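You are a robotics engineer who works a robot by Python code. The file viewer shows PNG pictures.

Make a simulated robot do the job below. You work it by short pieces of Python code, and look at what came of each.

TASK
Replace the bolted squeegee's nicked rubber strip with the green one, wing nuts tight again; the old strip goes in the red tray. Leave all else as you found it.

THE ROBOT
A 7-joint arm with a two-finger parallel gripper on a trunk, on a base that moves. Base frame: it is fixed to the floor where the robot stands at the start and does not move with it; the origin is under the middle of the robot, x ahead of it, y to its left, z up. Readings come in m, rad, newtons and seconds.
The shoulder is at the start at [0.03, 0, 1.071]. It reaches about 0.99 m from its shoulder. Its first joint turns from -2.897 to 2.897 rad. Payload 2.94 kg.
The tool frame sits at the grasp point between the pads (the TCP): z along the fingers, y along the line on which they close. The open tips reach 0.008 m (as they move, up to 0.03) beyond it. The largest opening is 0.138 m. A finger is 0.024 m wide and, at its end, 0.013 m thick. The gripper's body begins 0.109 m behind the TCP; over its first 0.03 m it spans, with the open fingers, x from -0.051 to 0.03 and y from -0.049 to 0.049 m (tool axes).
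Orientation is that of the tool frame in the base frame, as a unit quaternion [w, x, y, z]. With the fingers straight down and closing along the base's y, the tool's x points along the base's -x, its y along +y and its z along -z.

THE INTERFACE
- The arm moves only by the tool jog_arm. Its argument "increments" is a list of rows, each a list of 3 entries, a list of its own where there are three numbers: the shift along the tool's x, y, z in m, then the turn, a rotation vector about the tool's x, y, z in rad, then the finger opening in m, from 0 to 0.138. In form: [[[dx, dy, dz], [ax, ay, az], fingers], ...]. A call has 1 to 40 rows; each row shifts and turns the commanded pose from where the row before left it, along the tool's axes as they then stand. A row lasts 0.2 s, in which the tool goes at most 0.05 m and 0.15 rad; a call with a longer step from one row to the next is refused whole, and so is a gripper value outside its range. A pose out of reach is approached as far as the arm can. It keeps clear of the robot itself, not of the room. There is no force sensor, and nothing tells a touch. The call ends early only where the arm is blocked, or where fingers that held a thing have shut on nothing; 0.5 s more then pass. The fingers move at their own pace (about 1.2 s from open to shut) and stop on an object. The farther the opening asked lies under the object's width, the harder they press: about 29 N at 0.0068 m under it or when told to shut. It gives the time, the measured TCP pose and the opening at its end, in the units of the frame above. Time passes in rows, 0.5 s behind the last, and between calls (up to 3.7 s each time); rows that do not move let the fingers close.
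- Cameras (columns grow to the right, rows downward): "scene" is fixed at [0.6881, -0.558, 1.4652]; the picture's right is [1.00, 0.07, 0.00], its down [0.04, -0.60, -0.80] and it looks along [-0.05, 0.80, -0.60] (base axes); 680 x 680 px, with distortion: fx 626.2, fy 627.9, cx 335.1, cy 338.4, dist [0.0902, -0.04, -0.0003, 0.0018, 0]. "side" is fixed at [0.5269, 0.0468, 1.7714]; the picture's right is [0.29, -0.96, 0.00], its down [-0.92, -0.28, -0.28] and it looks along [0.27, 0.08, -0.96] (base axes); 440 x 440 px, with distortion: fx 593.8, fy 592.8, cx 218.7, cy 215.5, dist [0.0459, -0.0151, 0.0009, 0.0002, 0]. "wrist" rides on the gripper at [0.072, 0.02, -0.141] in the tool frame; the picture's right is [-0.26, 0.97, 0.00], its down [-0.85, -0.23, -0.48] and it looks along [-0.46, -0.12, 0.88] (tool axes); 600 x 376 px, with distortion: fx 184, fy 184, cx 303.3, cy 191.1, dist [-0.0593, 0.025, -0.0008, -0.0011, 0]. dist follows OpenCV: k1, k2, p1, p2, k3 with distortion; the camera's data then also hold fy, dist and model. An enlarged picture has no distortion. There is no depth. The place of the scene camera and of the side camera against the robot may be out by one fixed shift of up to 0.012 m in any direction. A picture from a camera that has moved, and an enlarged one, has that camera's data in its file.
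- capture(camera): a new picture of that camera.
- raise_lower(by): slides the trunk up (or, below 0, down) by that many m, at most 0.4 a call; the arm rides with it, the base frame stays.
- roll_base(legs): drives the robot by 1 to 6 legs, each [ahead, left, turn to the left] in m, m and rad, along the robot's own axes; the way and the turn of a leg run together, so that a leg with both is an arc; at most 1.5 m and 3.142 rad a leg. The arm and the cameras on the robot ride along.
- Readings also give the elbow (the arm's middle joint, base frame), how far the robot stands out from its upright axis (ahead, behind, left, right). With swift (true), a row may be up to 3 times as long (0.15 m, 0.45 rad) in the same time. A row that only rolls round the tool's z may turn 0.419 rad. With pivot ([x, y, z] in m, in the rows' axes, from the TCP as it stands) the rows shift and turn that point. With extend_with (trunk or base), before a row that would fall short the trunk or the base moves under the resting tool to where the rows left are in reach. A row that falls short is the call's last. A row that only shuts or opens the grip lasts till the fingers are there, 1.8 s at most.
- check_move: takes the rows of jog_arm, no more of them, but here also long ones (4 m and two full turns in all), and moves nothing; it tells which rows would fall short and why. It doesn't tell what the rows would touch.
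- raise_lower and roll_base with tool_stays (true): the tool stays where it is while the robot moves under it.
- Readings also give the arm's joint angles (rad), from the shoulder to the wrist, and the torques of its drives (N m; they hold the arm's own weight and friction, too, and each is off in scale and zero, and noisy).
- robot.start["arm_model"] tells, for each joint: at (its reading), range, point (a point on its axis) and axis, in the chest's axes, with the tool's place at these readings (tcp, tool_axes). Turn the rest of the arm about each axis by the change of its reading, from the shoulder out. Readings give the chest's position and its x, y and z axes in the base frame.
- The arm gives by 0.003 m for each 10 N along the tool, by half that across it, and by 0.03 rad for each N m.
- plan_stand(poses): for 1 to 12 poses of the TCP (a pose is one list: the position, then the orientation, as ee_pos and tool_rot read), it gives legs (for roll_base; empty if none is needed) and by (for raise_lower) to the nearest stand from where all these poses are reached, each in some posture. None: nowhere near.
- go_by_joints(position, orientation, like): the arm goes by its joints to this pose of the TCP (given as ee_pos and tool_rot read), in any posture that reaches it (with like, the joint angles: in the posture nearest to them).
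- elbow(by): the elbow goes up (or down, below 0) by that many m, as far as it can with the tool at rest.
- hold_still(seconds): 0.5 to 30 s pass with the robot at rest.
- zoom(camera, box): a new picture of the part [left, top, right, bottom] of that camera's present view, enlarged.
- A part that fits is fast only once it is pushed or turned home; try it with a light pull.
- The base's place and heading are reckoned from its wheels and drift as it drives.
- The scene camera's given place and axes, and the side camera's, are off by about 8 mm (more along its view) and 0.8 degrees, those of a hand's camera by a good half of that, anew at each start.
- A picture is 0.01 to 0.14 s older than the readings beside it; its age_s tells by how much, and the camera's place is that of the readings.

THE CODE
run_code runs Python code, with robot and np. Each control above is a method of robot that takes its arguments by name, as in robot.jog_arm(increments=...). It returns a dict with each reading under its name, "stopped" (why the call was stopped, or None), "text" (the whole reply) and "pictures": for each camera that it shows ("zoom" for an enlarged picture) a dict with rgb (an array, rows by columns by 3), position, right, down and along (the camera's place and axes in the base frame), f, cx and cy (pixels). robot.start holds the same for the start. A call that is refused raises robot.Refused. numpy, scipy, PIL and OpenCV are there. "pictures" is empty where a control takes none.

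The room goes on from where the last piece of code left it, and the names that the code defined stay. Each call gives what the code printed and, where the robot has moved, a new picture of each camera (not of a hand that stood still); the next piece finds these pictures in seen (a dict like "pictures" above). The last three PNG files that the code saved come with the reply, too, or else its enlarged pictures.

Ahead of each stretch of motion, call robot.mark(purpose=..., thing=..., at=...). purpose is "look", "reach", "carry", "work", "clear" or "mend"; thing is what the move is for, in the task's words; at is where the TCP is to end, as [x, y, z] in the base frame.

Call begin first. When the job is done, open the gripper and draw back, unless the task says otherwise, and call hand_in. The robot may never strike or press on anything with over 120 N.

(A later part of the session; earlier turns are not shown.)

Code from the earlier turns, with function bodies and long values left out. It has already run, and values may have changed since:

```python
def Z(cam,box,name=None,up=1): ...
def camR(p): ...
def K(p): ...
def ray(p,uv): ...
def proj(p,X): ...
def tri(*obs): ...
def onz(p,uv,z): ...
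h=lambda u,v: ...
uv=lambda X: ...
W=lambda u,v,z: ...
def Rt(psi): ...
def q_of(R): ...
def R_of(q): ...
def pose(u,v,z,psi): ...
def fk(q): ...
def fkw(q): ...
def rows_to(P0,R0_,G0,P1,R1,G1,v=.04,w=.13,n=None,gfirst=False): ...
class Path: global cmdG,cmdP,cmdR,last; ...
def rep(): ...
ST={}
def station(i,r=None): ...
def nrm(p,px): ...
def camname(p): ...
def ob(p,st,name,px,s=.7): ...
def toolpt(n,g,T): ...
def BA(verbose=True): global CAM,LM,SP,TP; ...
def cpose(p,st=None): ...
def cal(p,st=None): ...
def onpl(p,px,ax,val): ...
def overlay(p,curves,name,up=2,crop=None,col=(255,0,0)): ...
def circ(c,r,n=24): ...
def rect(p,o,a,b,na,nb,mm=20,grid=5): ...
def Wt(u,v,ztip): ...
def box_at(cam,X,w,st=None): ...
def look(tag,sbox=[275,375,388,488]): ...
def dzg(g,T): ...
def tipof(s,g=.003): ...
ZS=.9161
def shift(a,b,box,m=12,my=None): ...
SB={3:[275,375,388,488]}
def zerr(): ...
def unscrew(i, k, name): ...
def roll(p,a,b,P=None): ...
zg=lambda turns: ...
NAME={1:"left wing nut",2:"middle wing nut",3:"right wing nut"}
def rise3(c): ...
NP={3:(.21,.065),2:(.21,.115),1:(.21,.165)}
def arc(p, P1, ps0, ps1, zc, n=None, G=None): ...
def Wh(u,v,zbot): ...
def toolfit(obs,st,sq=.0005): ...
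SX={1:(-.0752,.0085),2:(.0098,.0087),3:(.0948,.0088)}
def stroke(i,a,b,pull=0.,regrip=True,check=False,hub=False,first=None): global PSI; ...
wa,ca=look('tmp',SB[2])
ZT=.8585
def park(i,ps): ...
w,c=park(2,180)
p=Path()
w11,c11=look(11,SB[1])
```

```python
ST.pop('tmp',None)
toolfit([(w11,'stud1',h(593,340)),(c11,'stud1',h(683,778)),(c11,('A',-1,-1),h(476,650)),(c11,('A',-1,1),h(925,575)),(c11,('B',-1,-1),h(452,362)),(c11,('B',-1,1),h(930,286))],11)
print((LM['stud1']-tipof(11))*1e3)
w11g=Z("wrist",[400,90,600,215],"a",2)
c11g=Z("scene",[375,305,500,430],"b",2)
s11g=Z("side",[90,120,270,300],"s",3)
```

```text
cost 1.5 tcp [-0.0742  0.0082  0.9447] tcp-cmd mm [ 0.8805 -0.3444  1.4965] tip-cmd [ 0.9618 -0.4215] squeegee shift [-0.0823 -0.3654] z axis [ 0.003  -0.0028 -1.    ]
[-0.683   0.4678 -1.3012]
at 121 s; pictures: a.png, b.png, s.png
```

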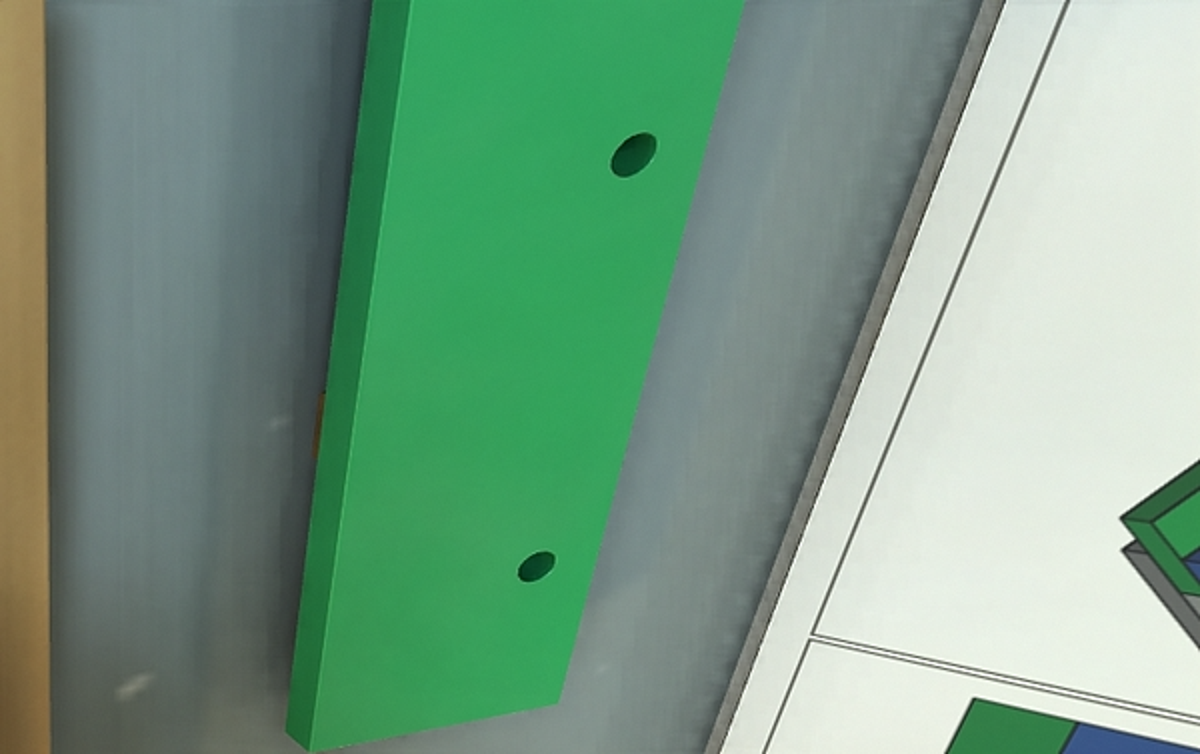

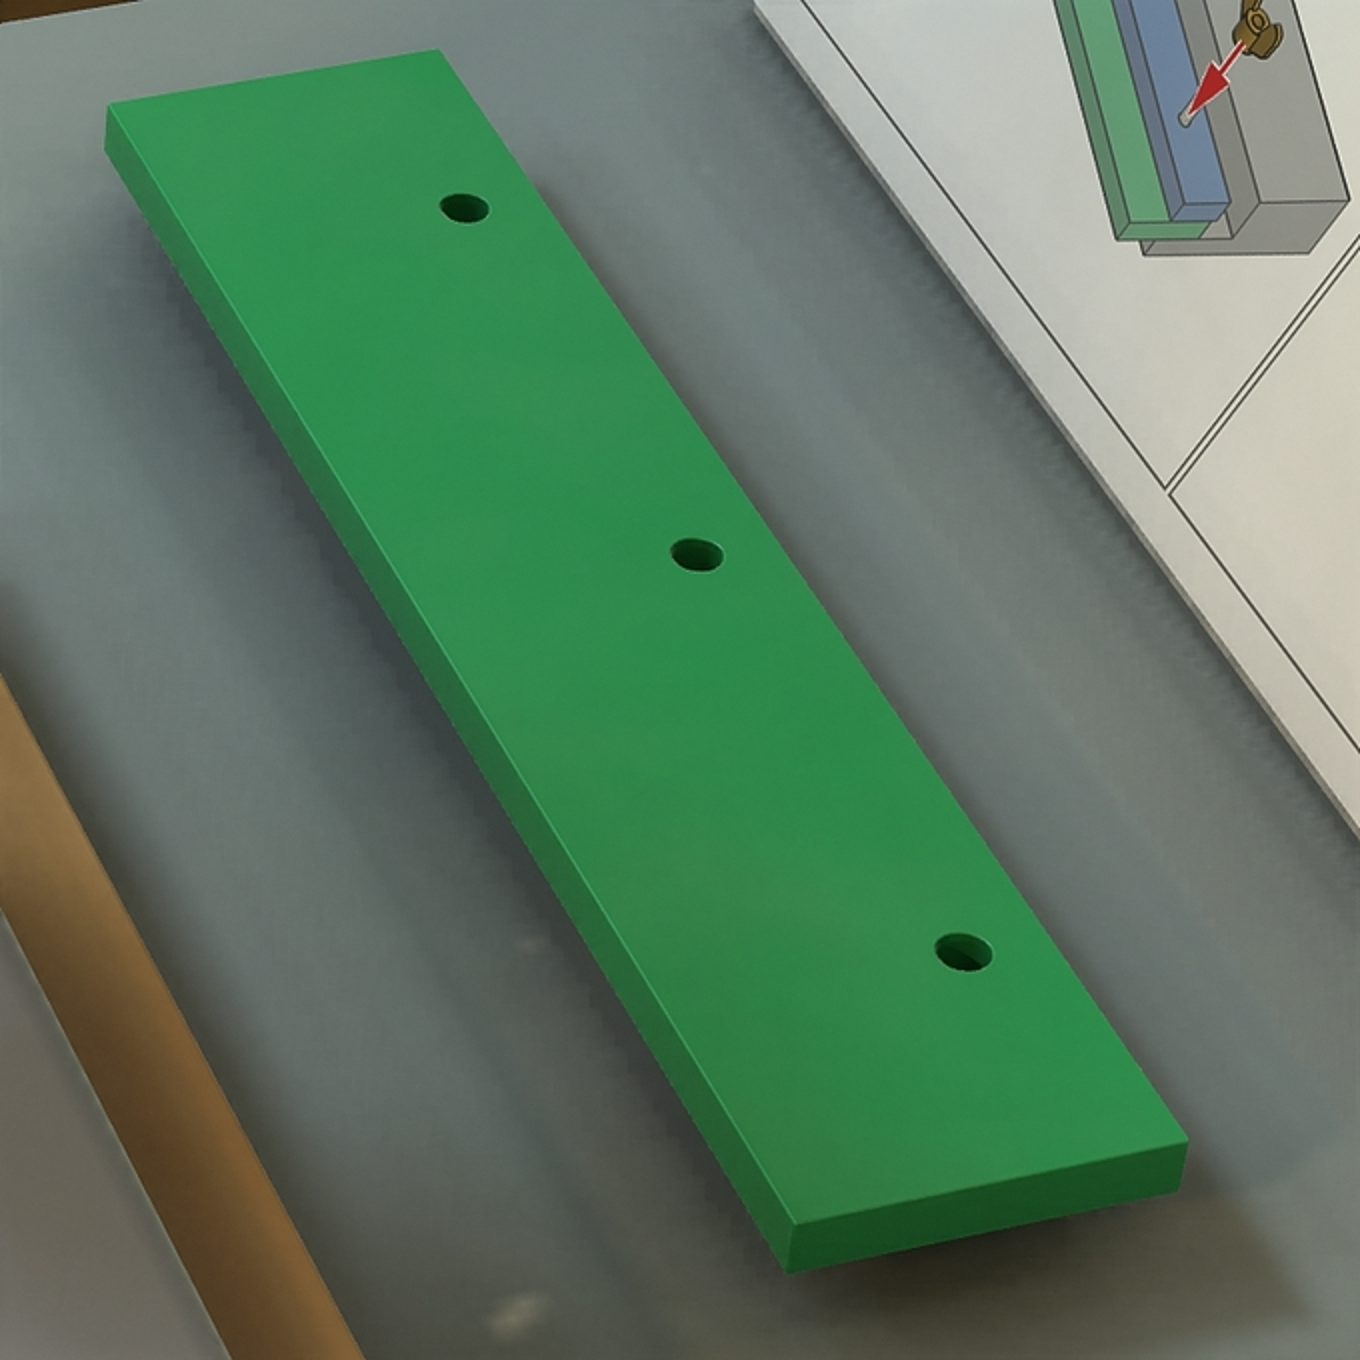

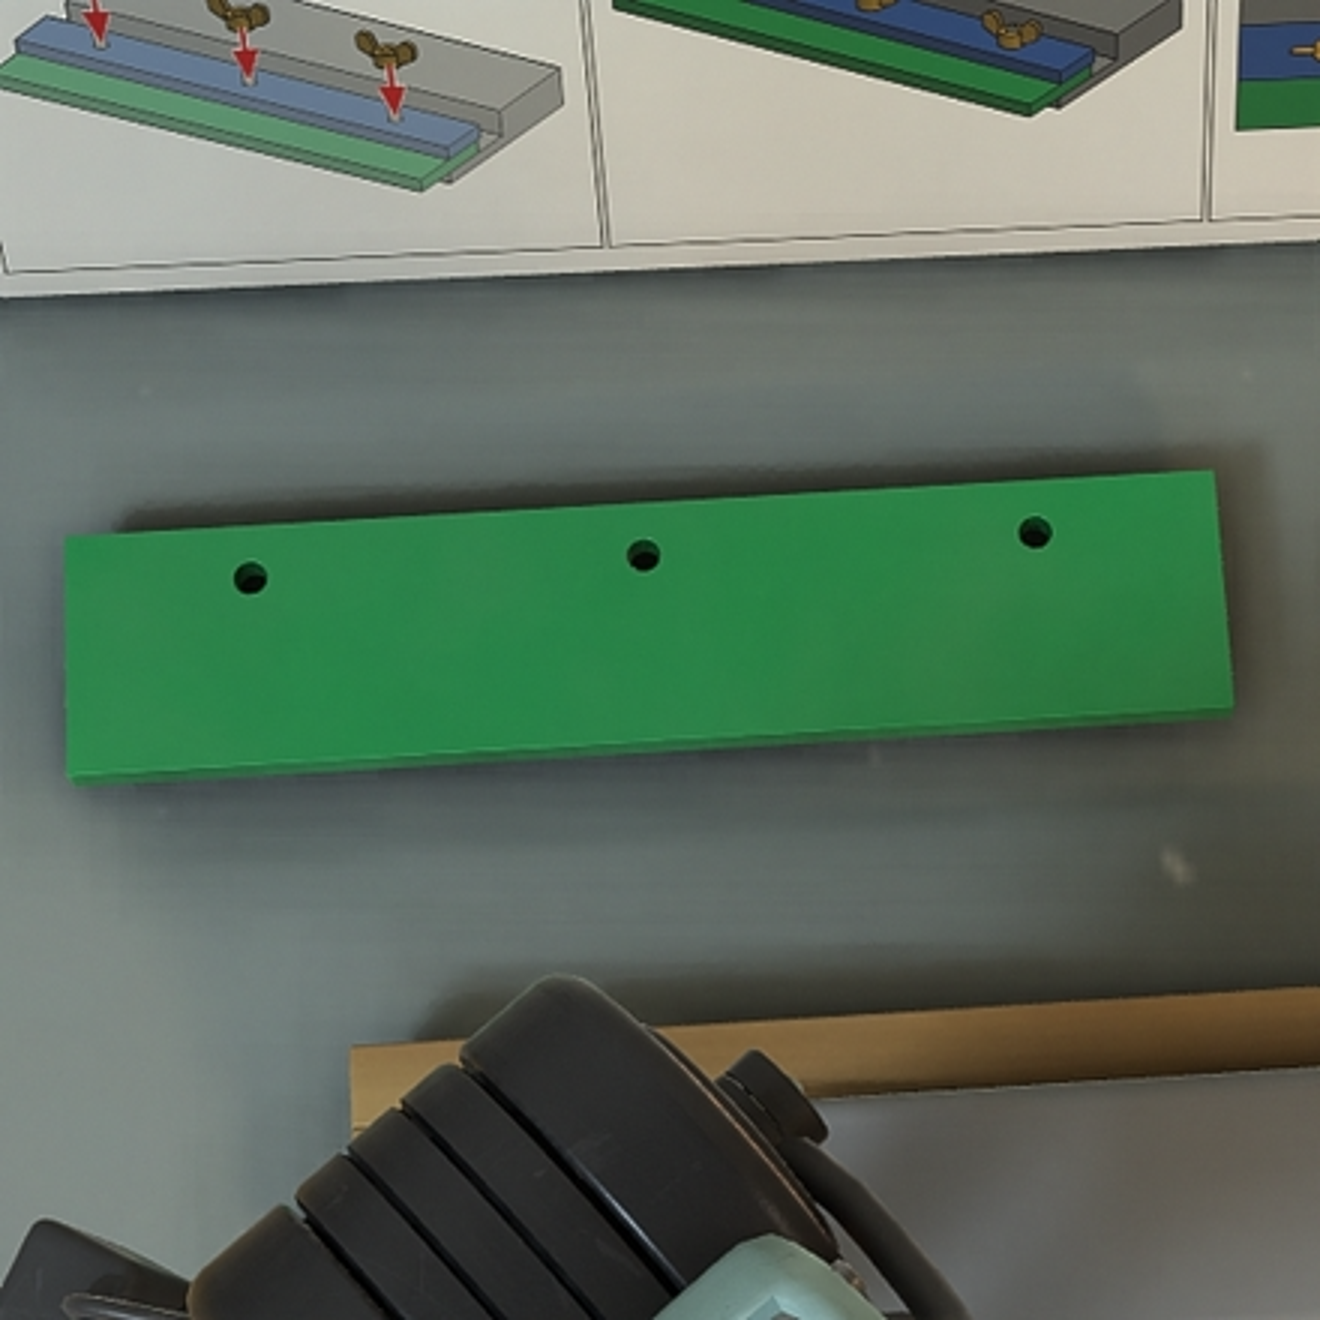

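```python
OFFS={3:np.array([.0001,-.0003,-.0003]),2:np.array([.0001,-.0001,-.0006]),1:np.array([-.0005,.0001,-.0015])}
OFF=OFFS[1];PSI=-90
stroke(1,-90,206,regrip=False,check=True,first=Path().to(Wt(*SX[1],zg(0)),G=.014))
for _ in range(3): stroke(1,-126,206,check=True)
w,c=look('tmp',SB[1])
```

```text
t 125.1   cmd [-0.0757  0.0086  0.9432] fk-cmd mm [ 0.1 -0.9  2. ] read-cmd [-2.  -0.8  1.3] rot err deg [ 0.06 -0.23  0.21] gap 0.0032
   q [0.305, 0.791, 1.306, 1.812, -0.824, 1.218, -2.342] tq [0.06, -13.97, 7.49, -6.57, -0.2, -0.3, -0.03] chest [0.2969, -0.2743, 1.0717] [-0.291, 0.163]
turns 0.8222222222222222
t 132.9   cmd [-0.0757  0.0086  0.9433] fk-cmd mm [ 0.8 -0.   2.1] read-cmd [-1.9 -0.7  1.2] rot err deg [ 0.06 -0.1   0.07] gap 0.0032
   q [0.307, 0.787, 1.302, 1.812, -0.819, 1.213, -2.346] tq [0.08, -14.37, 7.27, -5.99, -0.09, -0.5, 0.04] chest [0.2969, -0.2743, 1.0715] [-0.291, 0.163]
turns 1.8222222222222222
t 140.8   cmd [-0.0757  0.0086  0.9437] fk-cmd mm [0.9 0.3 2.4] read-cmd [-2.  -0.4  1.3] rot err deg [ 0.24 -0.1   0.16] gap 0.0032
   q [0.307, 0.782, 1.3, 1.813, -0.817, 1.21, -2.349] tq [-0.46, -14.47, 7.58, -7.35, -0.13, 0.04, -0.05] chest [0.2969, -0.2741, 1.0711] [-0.291, 0.163]
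turns 2.822222222222222
t 148.9   cmd [-0.0757  0.0086  0.9447] fk-cmd mm [ 0.3 -0.7  2.6] read-cmd [-1.6 -1.8  2.7] rot err deg [0.1  0.07 0.21] gap 0.0032
   q [0.307, 0.775, 1.297, 1.813, -0.806, 1.206, -2.356] tq [-0.68, -14.44, 7.78, -7.55, -0.1, -0.13, -0.05] chest [0.297, -0.2741, 1.0715] [-0.291, 0.163]
turns 3.822222222222222
at 149 s; pictures: scene, wrist, side, w.png, c.png
```

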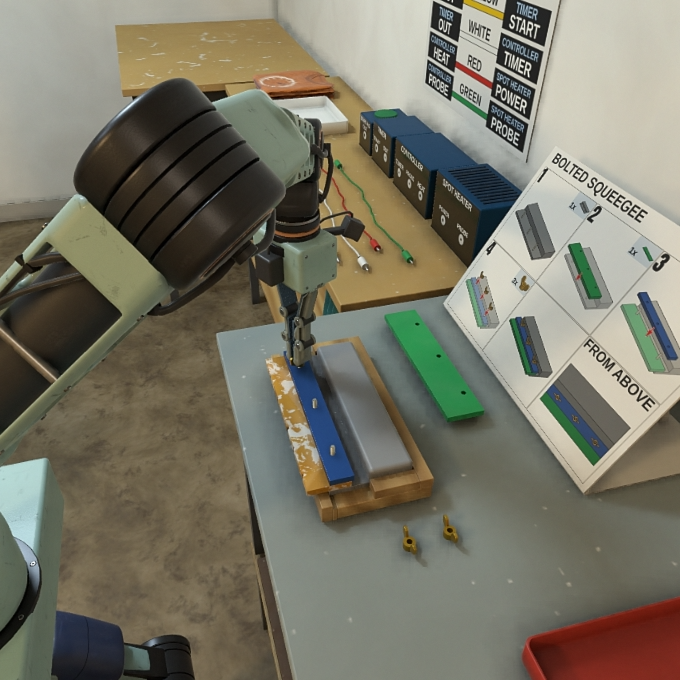

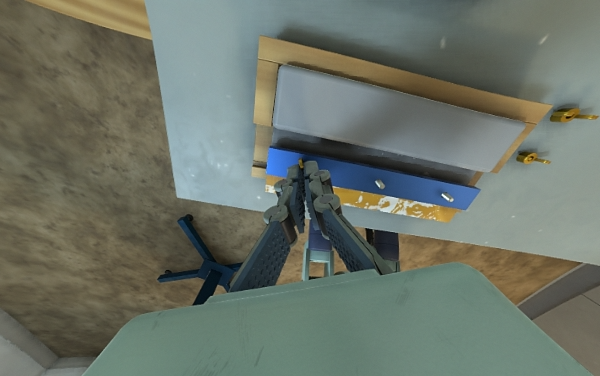

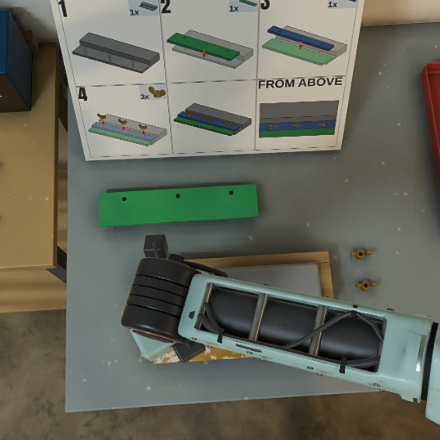

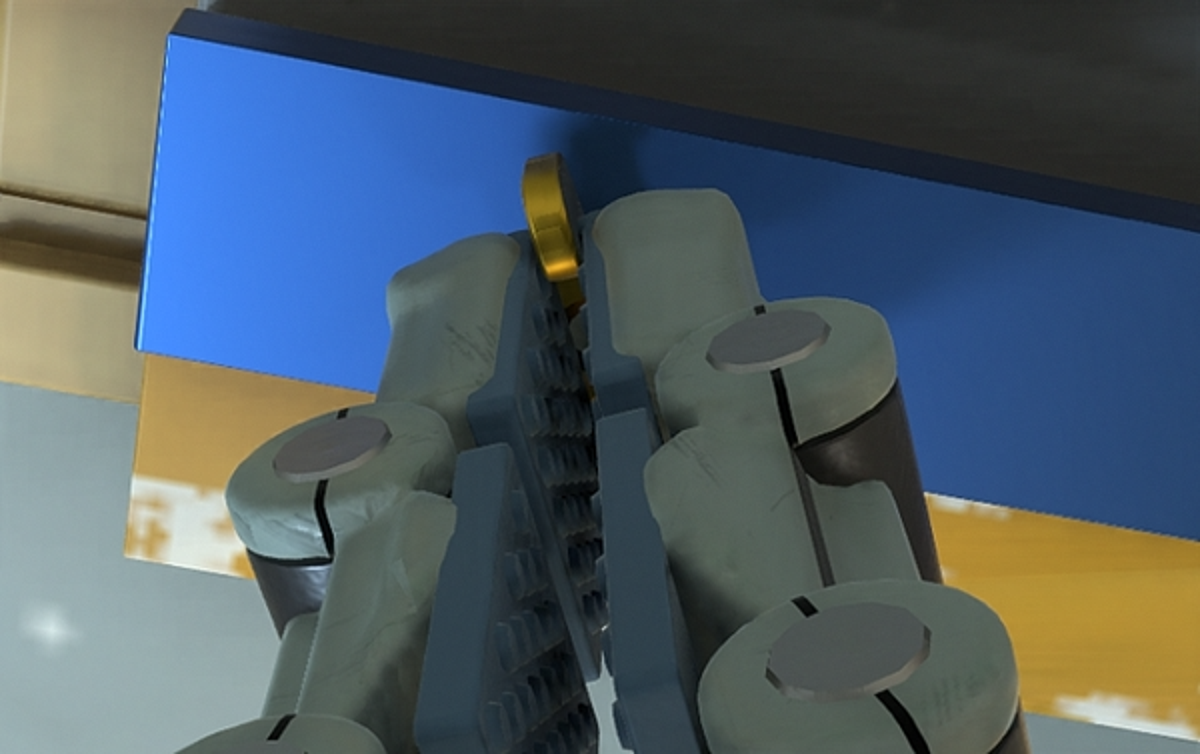

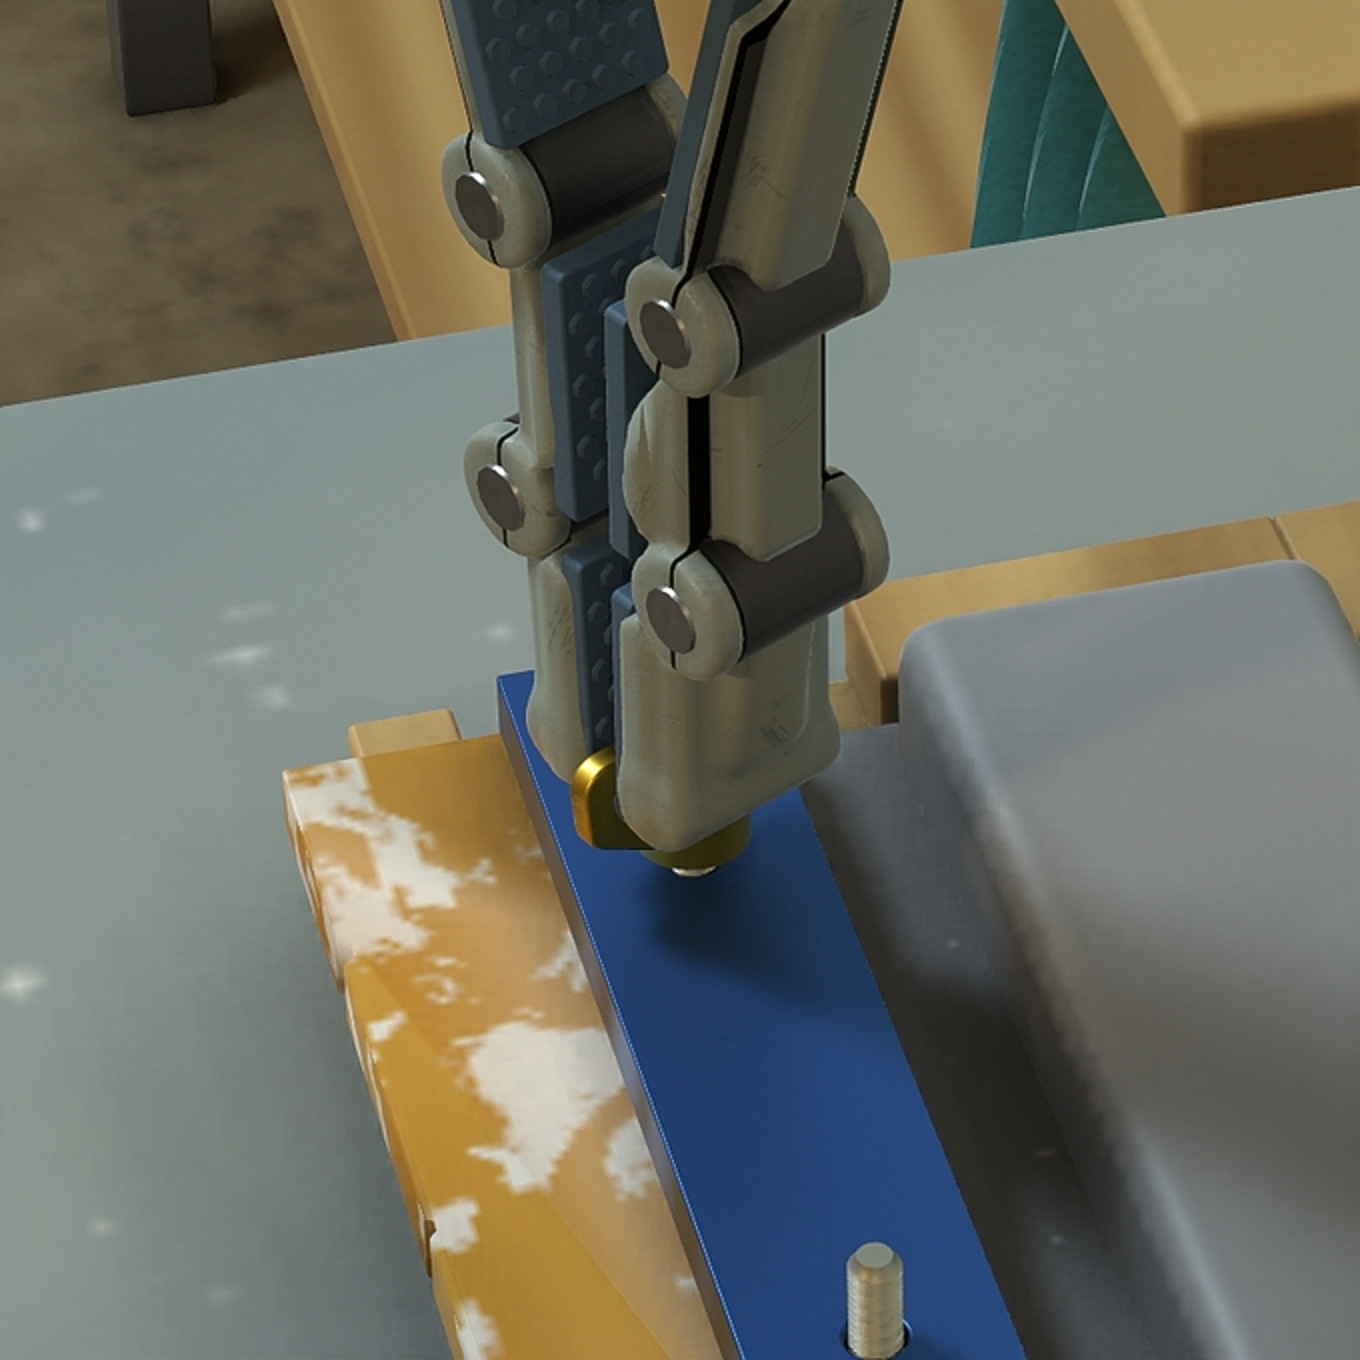

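```python
OFF=np.array([-.0005,.0004,-.0018])
stroke(1,26,170,hub=True,pull=.0003)
wa,ca=look('tmp',SB[1])
Path().by(dz=.003,n=2).go("carry",NAME[1])
w,c=look('tmp',SB[1])
a,b,f=shift(wa['rgb'],w['rgb'],(255,95,300,165)),shift(ca['rgb'],c['rgb'],(130,370,290,560)),shift(ca['rgb'],c['rgb'],(305,310,420,440),8,50)
print('nut in hand',a,'strip',b,'finger',f)
if np.abs(a[0]).max()<1.1 and np.abs(b[0]).max()<1.5 and f[0][1]<-5:
    OFF=np.array([.0001,0,-.0013]);w,c=park(1,170)
```

```text
t 153.9   cmd [-0.0757  0.0089  0.9374] fk-cmd mm [0.4 0.2 4.2] read-cmd [-2.9 -0.8  3.4] rot err deg [0.4  0.22 0.17] gap 0.0141
   q [0.251, 0.679, 1.162, 1.822, -0.7, 1.114, -1.808] tq [-0.33, -12.85, 6.47, -5.18, 0.7, 0.62, -0.03] chest [0.2961, -0.2728, 1.0708] [-0.291, 0.163]
turns 4.222222222222222
t 154.5   cmd [-0.0757  0.0089  0.9404] fk-cmd mm [ 1.  -0.3  2.8] read-cmd [-1.6 -1.8  2.6] rot err deg [0.24 0.17 0.06] gap 0.0141
   q [0.253, 0.677, 1.164, 1.82, -0.695, 1.119, -1.81] tq [-0.4, -14.04, 6.48, -6.29, 0.48, 0.58, -0.05] chest [0.296, -0.2728, 1.0707] [-0.291, 0.163]
nut in hand (array([0., 0.]), 1.0) strip (array([0., 0.]), 0.99) finger (array([-0.5 , -4.75]), 0.98)
at 155 s; pictures: scene, wrist, side, w.png, c.png
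```

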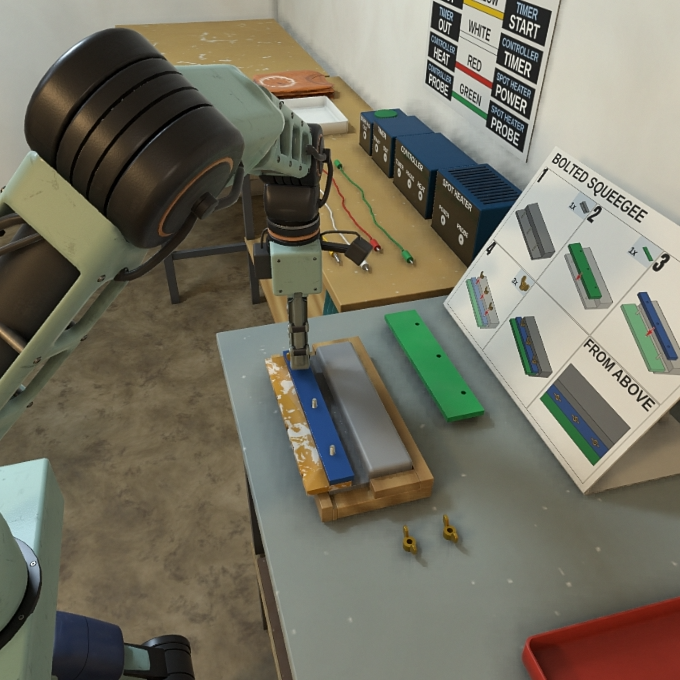

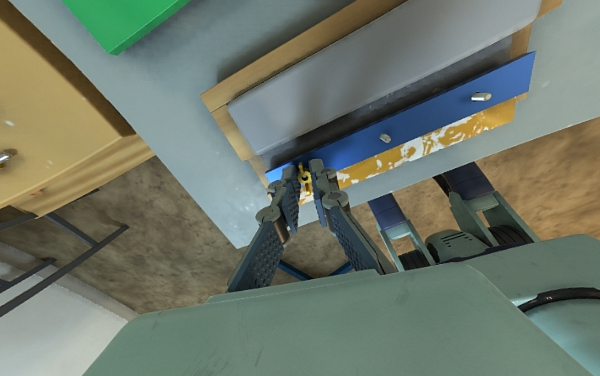

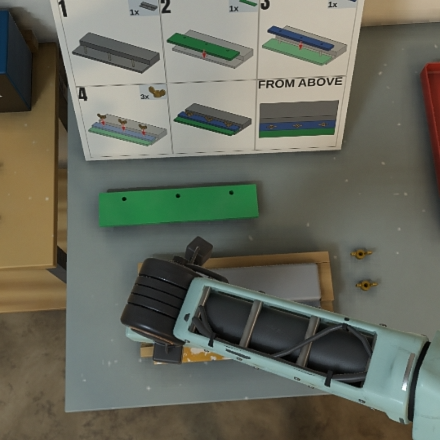

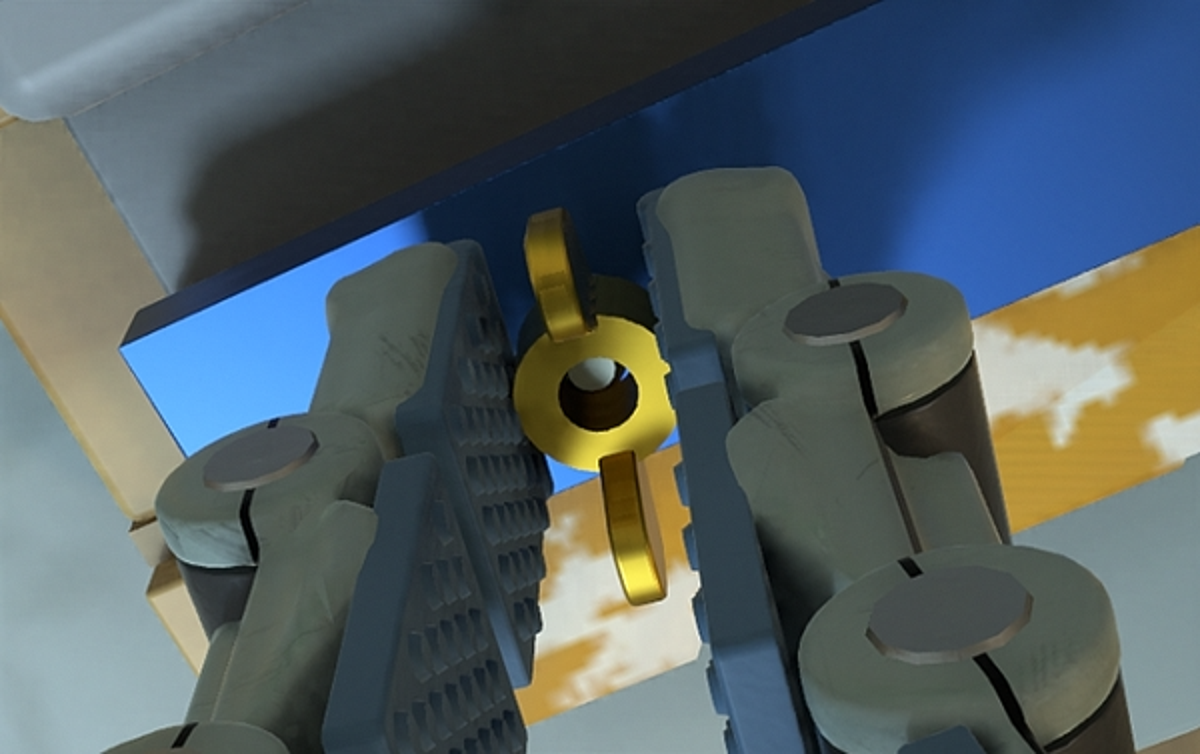

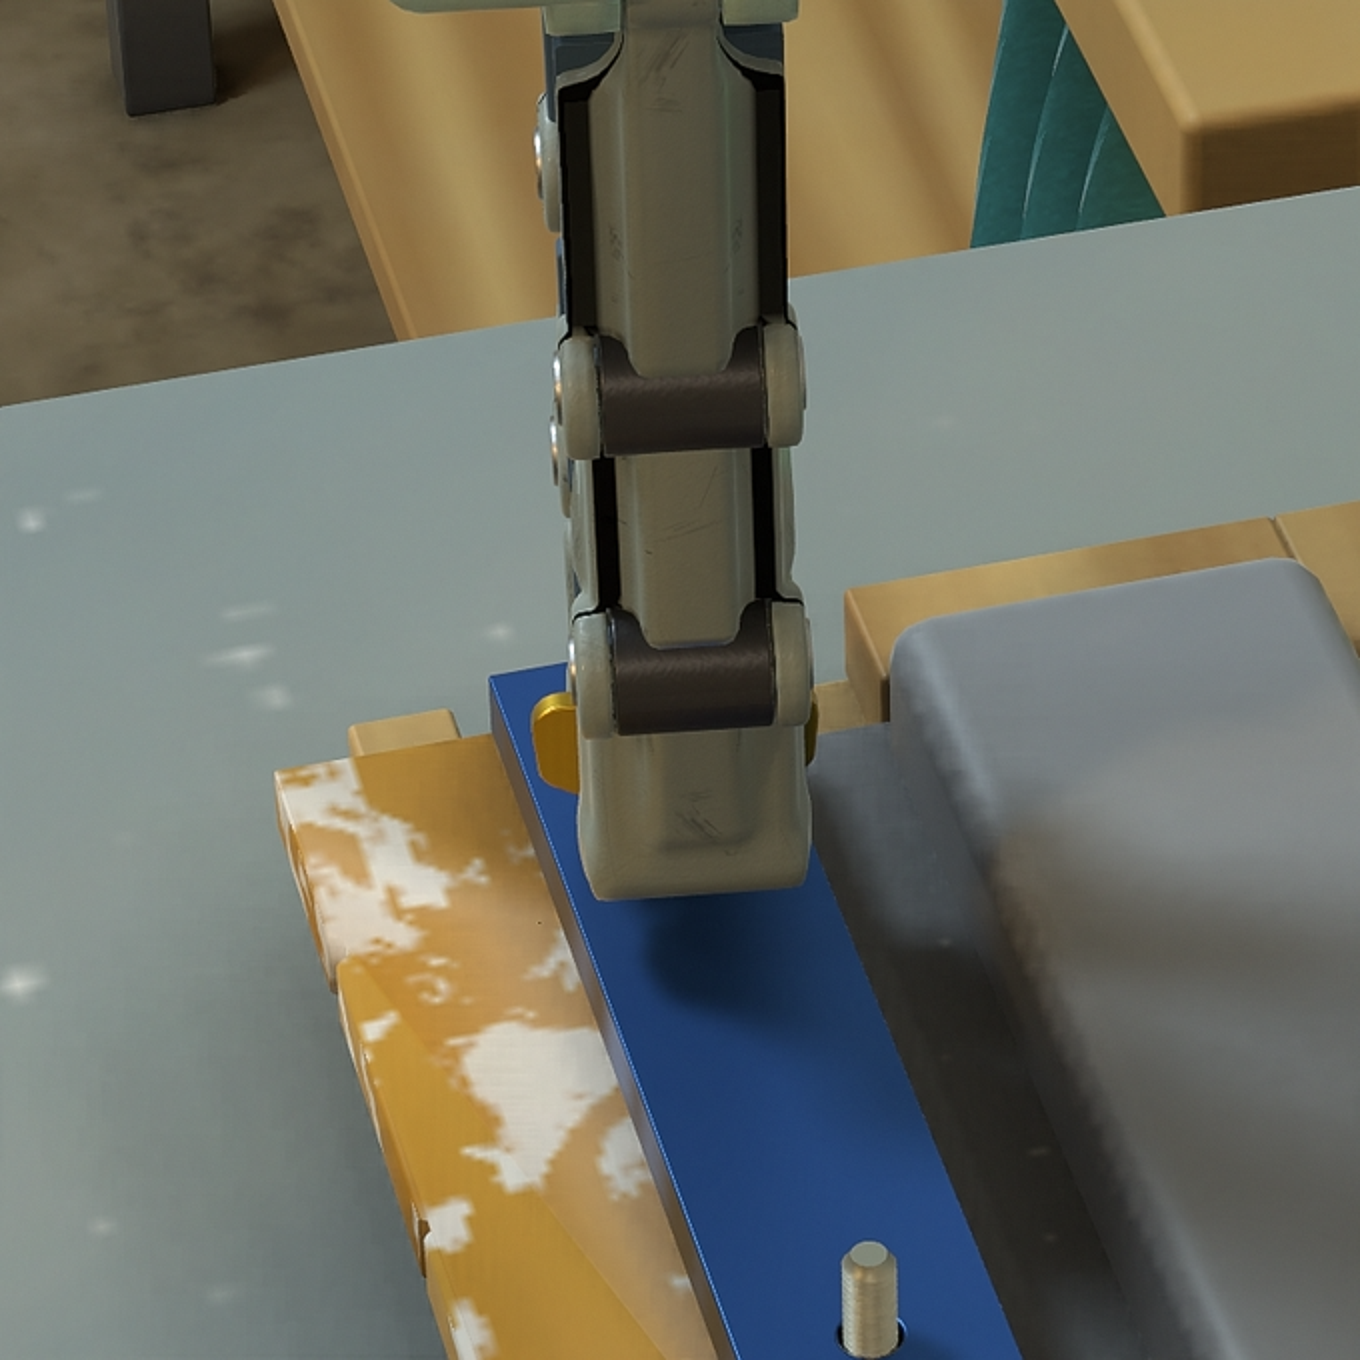

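```python
OFF=np.array([.0001,0,-.0013]);w,c=park(1,170)
```

```text
t 160.2   cmd [0.2101 0.165  0.8877] fk-cmd mm [ 0.2 -0.1  3.2] read-cmd [-2.1 -1.6  2. ] rot err deg [-0.09  0.19  0.47] gap 0.0141
   q [0.548, 0.773, 0.761, 1.555, -0.583, 1.054, -1.213] tq [-0.52, -18.78, 5.25, -6.82, -0.08, -0.22, 0.04] chest [0.2959, -0.273, 1.0706] [-0.291, 0.163]
at 160 s; pictures: scene, wrist, side, w.png, c.png
```

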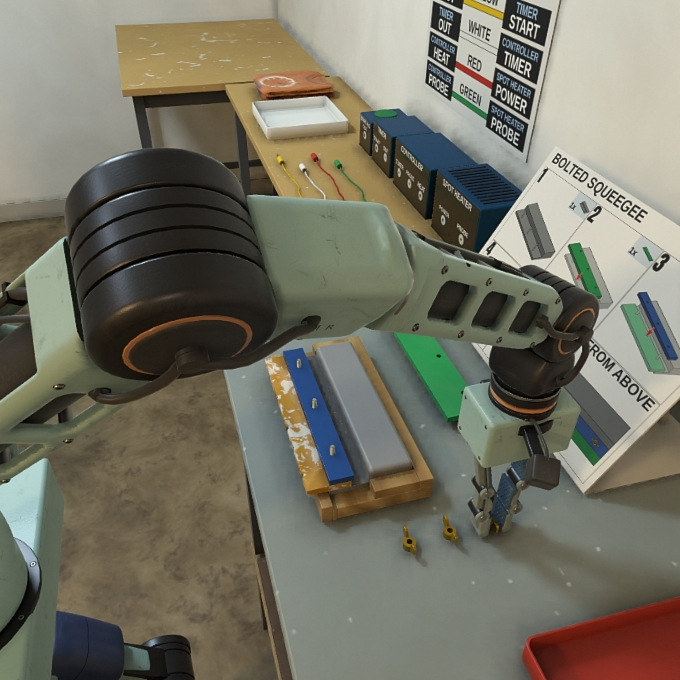

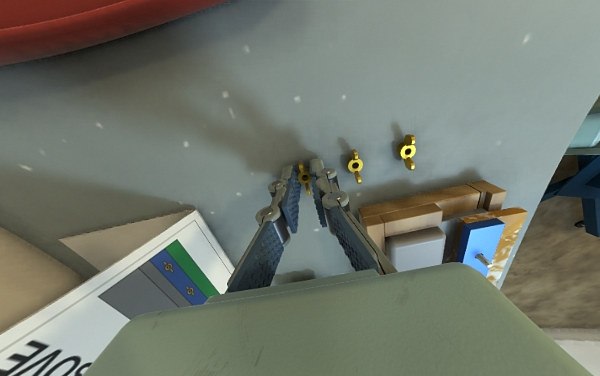

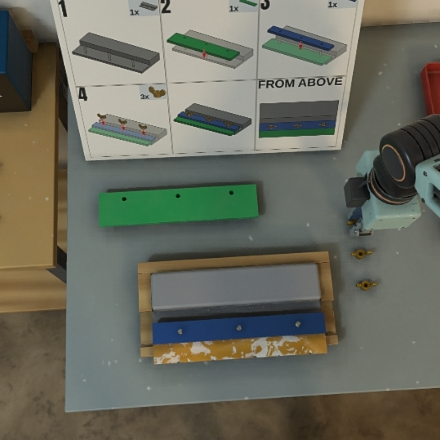

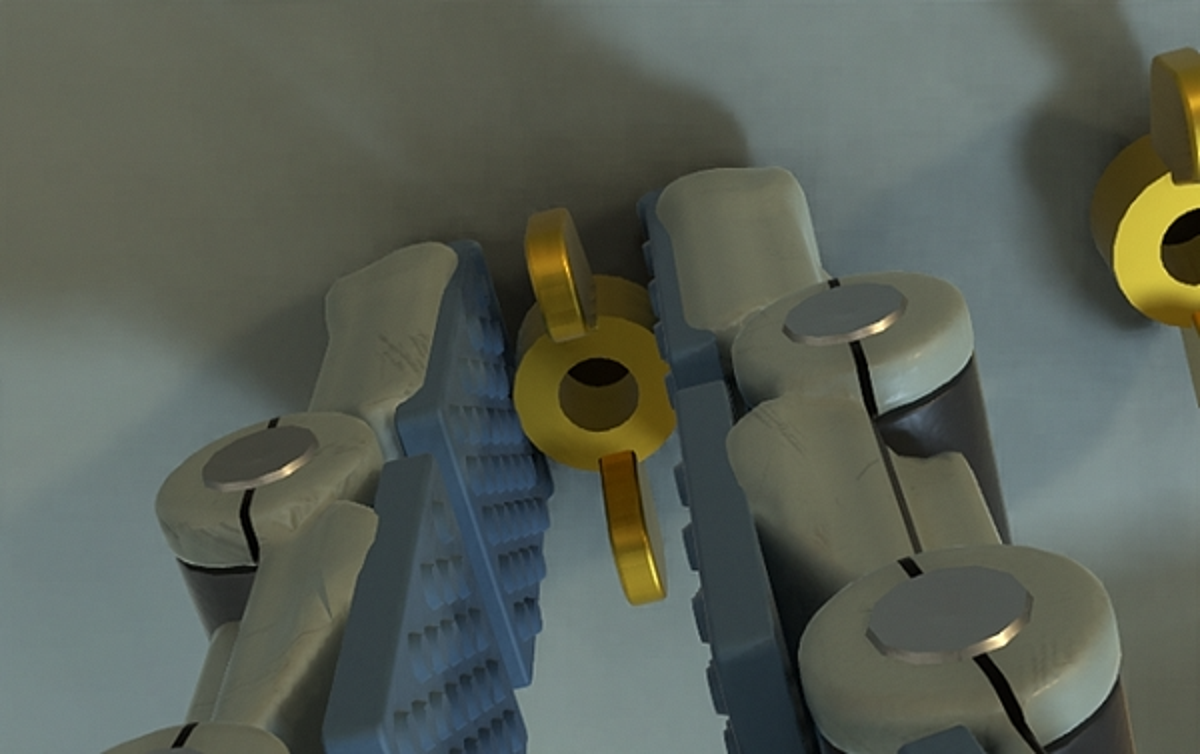

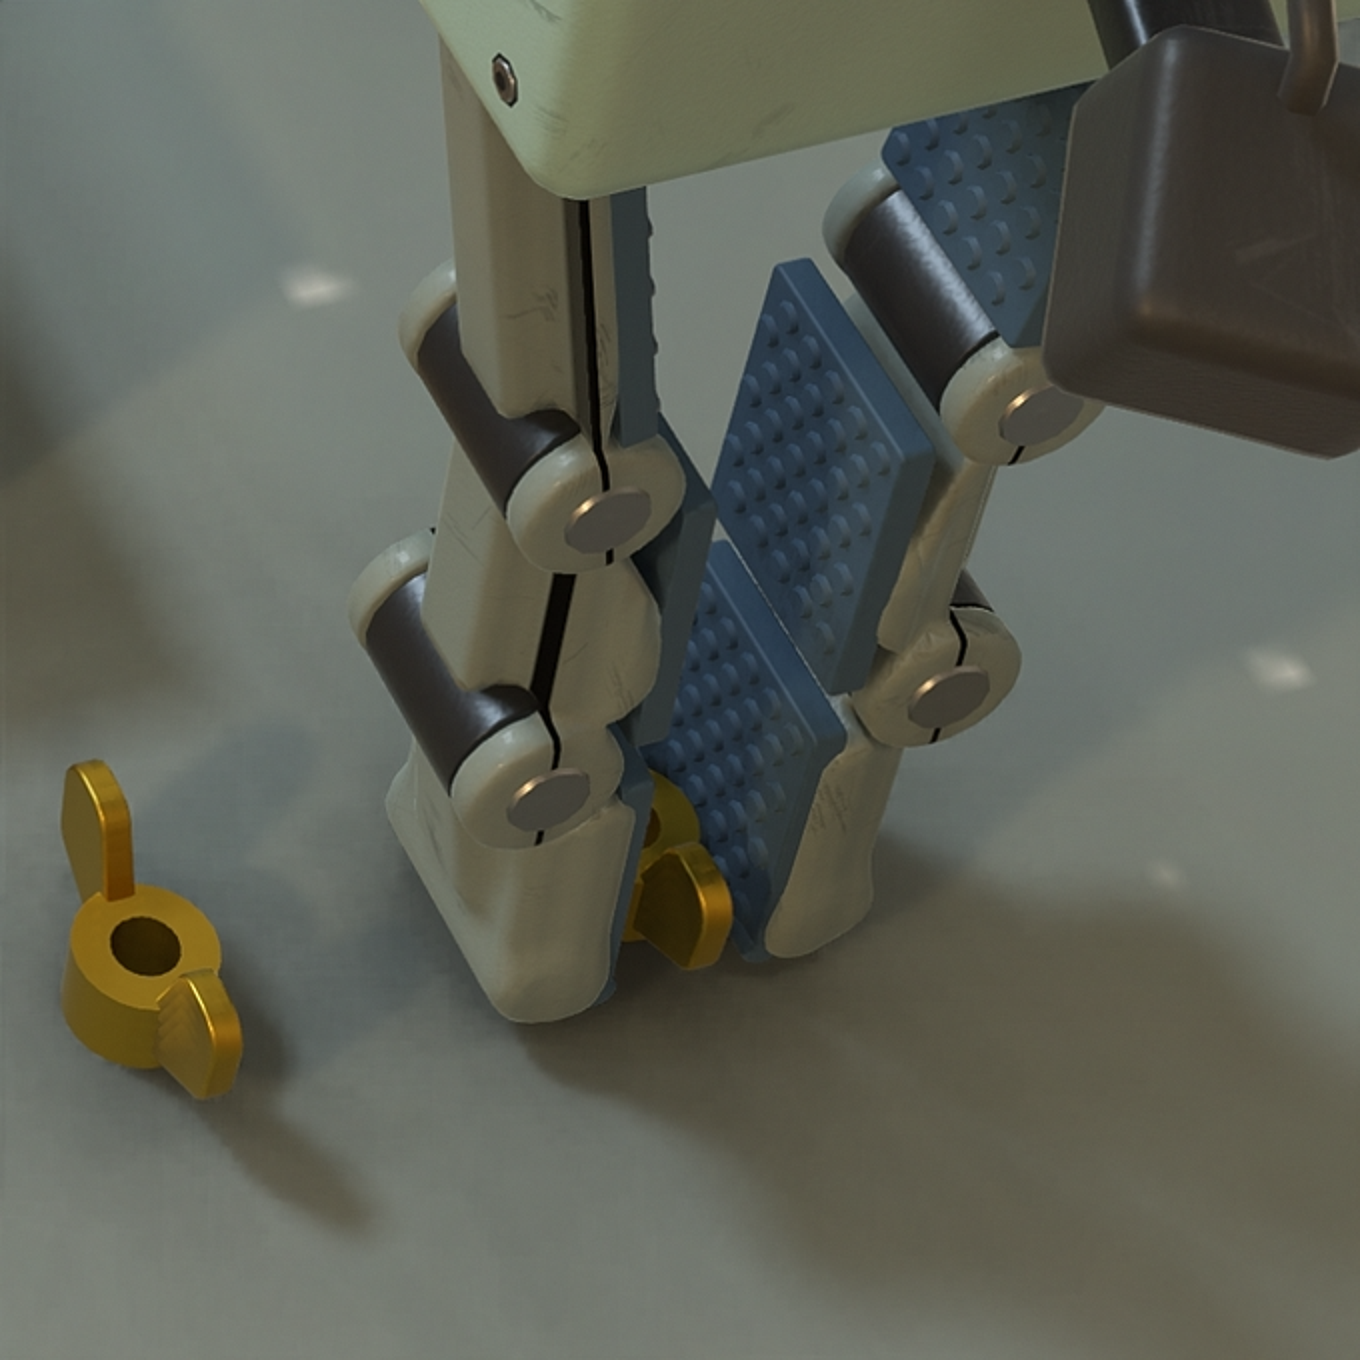

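```python
station(12);w12,c12=w,c
toolfit([(c,('A',1,1),h(549,799)),(c,('A',1,-1),h(952,696)),(c,('B',1,1),h(608,520)),(c,('B',1,-1),h(1042,414))],12)
print('nut2 hub top',tri((cal(c),h(145,946)),(cal(w,12),h(1201,246))))
for n,px in[(3,(592,378)),(2,(598,390)),(1,(598,394))]:
    I=(np.zeros(3),np.eye(3));print(n,onpl(cal(w,I),h(*px),1,0),onpl(cal(w,I),h(*px),2,.0215))
sq=Z("side",[140,290,340,380],"s",3)
cq=Z("scene",[260,345,400,500],"c",2)
```

```text
cost 9.0 tcp [0.2098 0.1643 0.8898] tcp-cmd mm [-0.2512 -0.6648  2.0541] tip-cmd [-0.3783 -0.7209] squeegee shift [0. 0.] z axis [-0.0047 -0.0021 -1.    ]
nut2 hub top (array([0.2082, 0.1147, 0.8664]), [0.0, 0.0])
3 [0.0011 0.     0.0201] [ 0.0005 -0.0002  0.0215]
2 [-0.0009  0.      0.0219] [-0.0007  0.      0.0215]
1 [-0.0008  0.      0.0211] [-0.001  -0.      0.0215]
at 160 s; pictures: s.png, c.png
```

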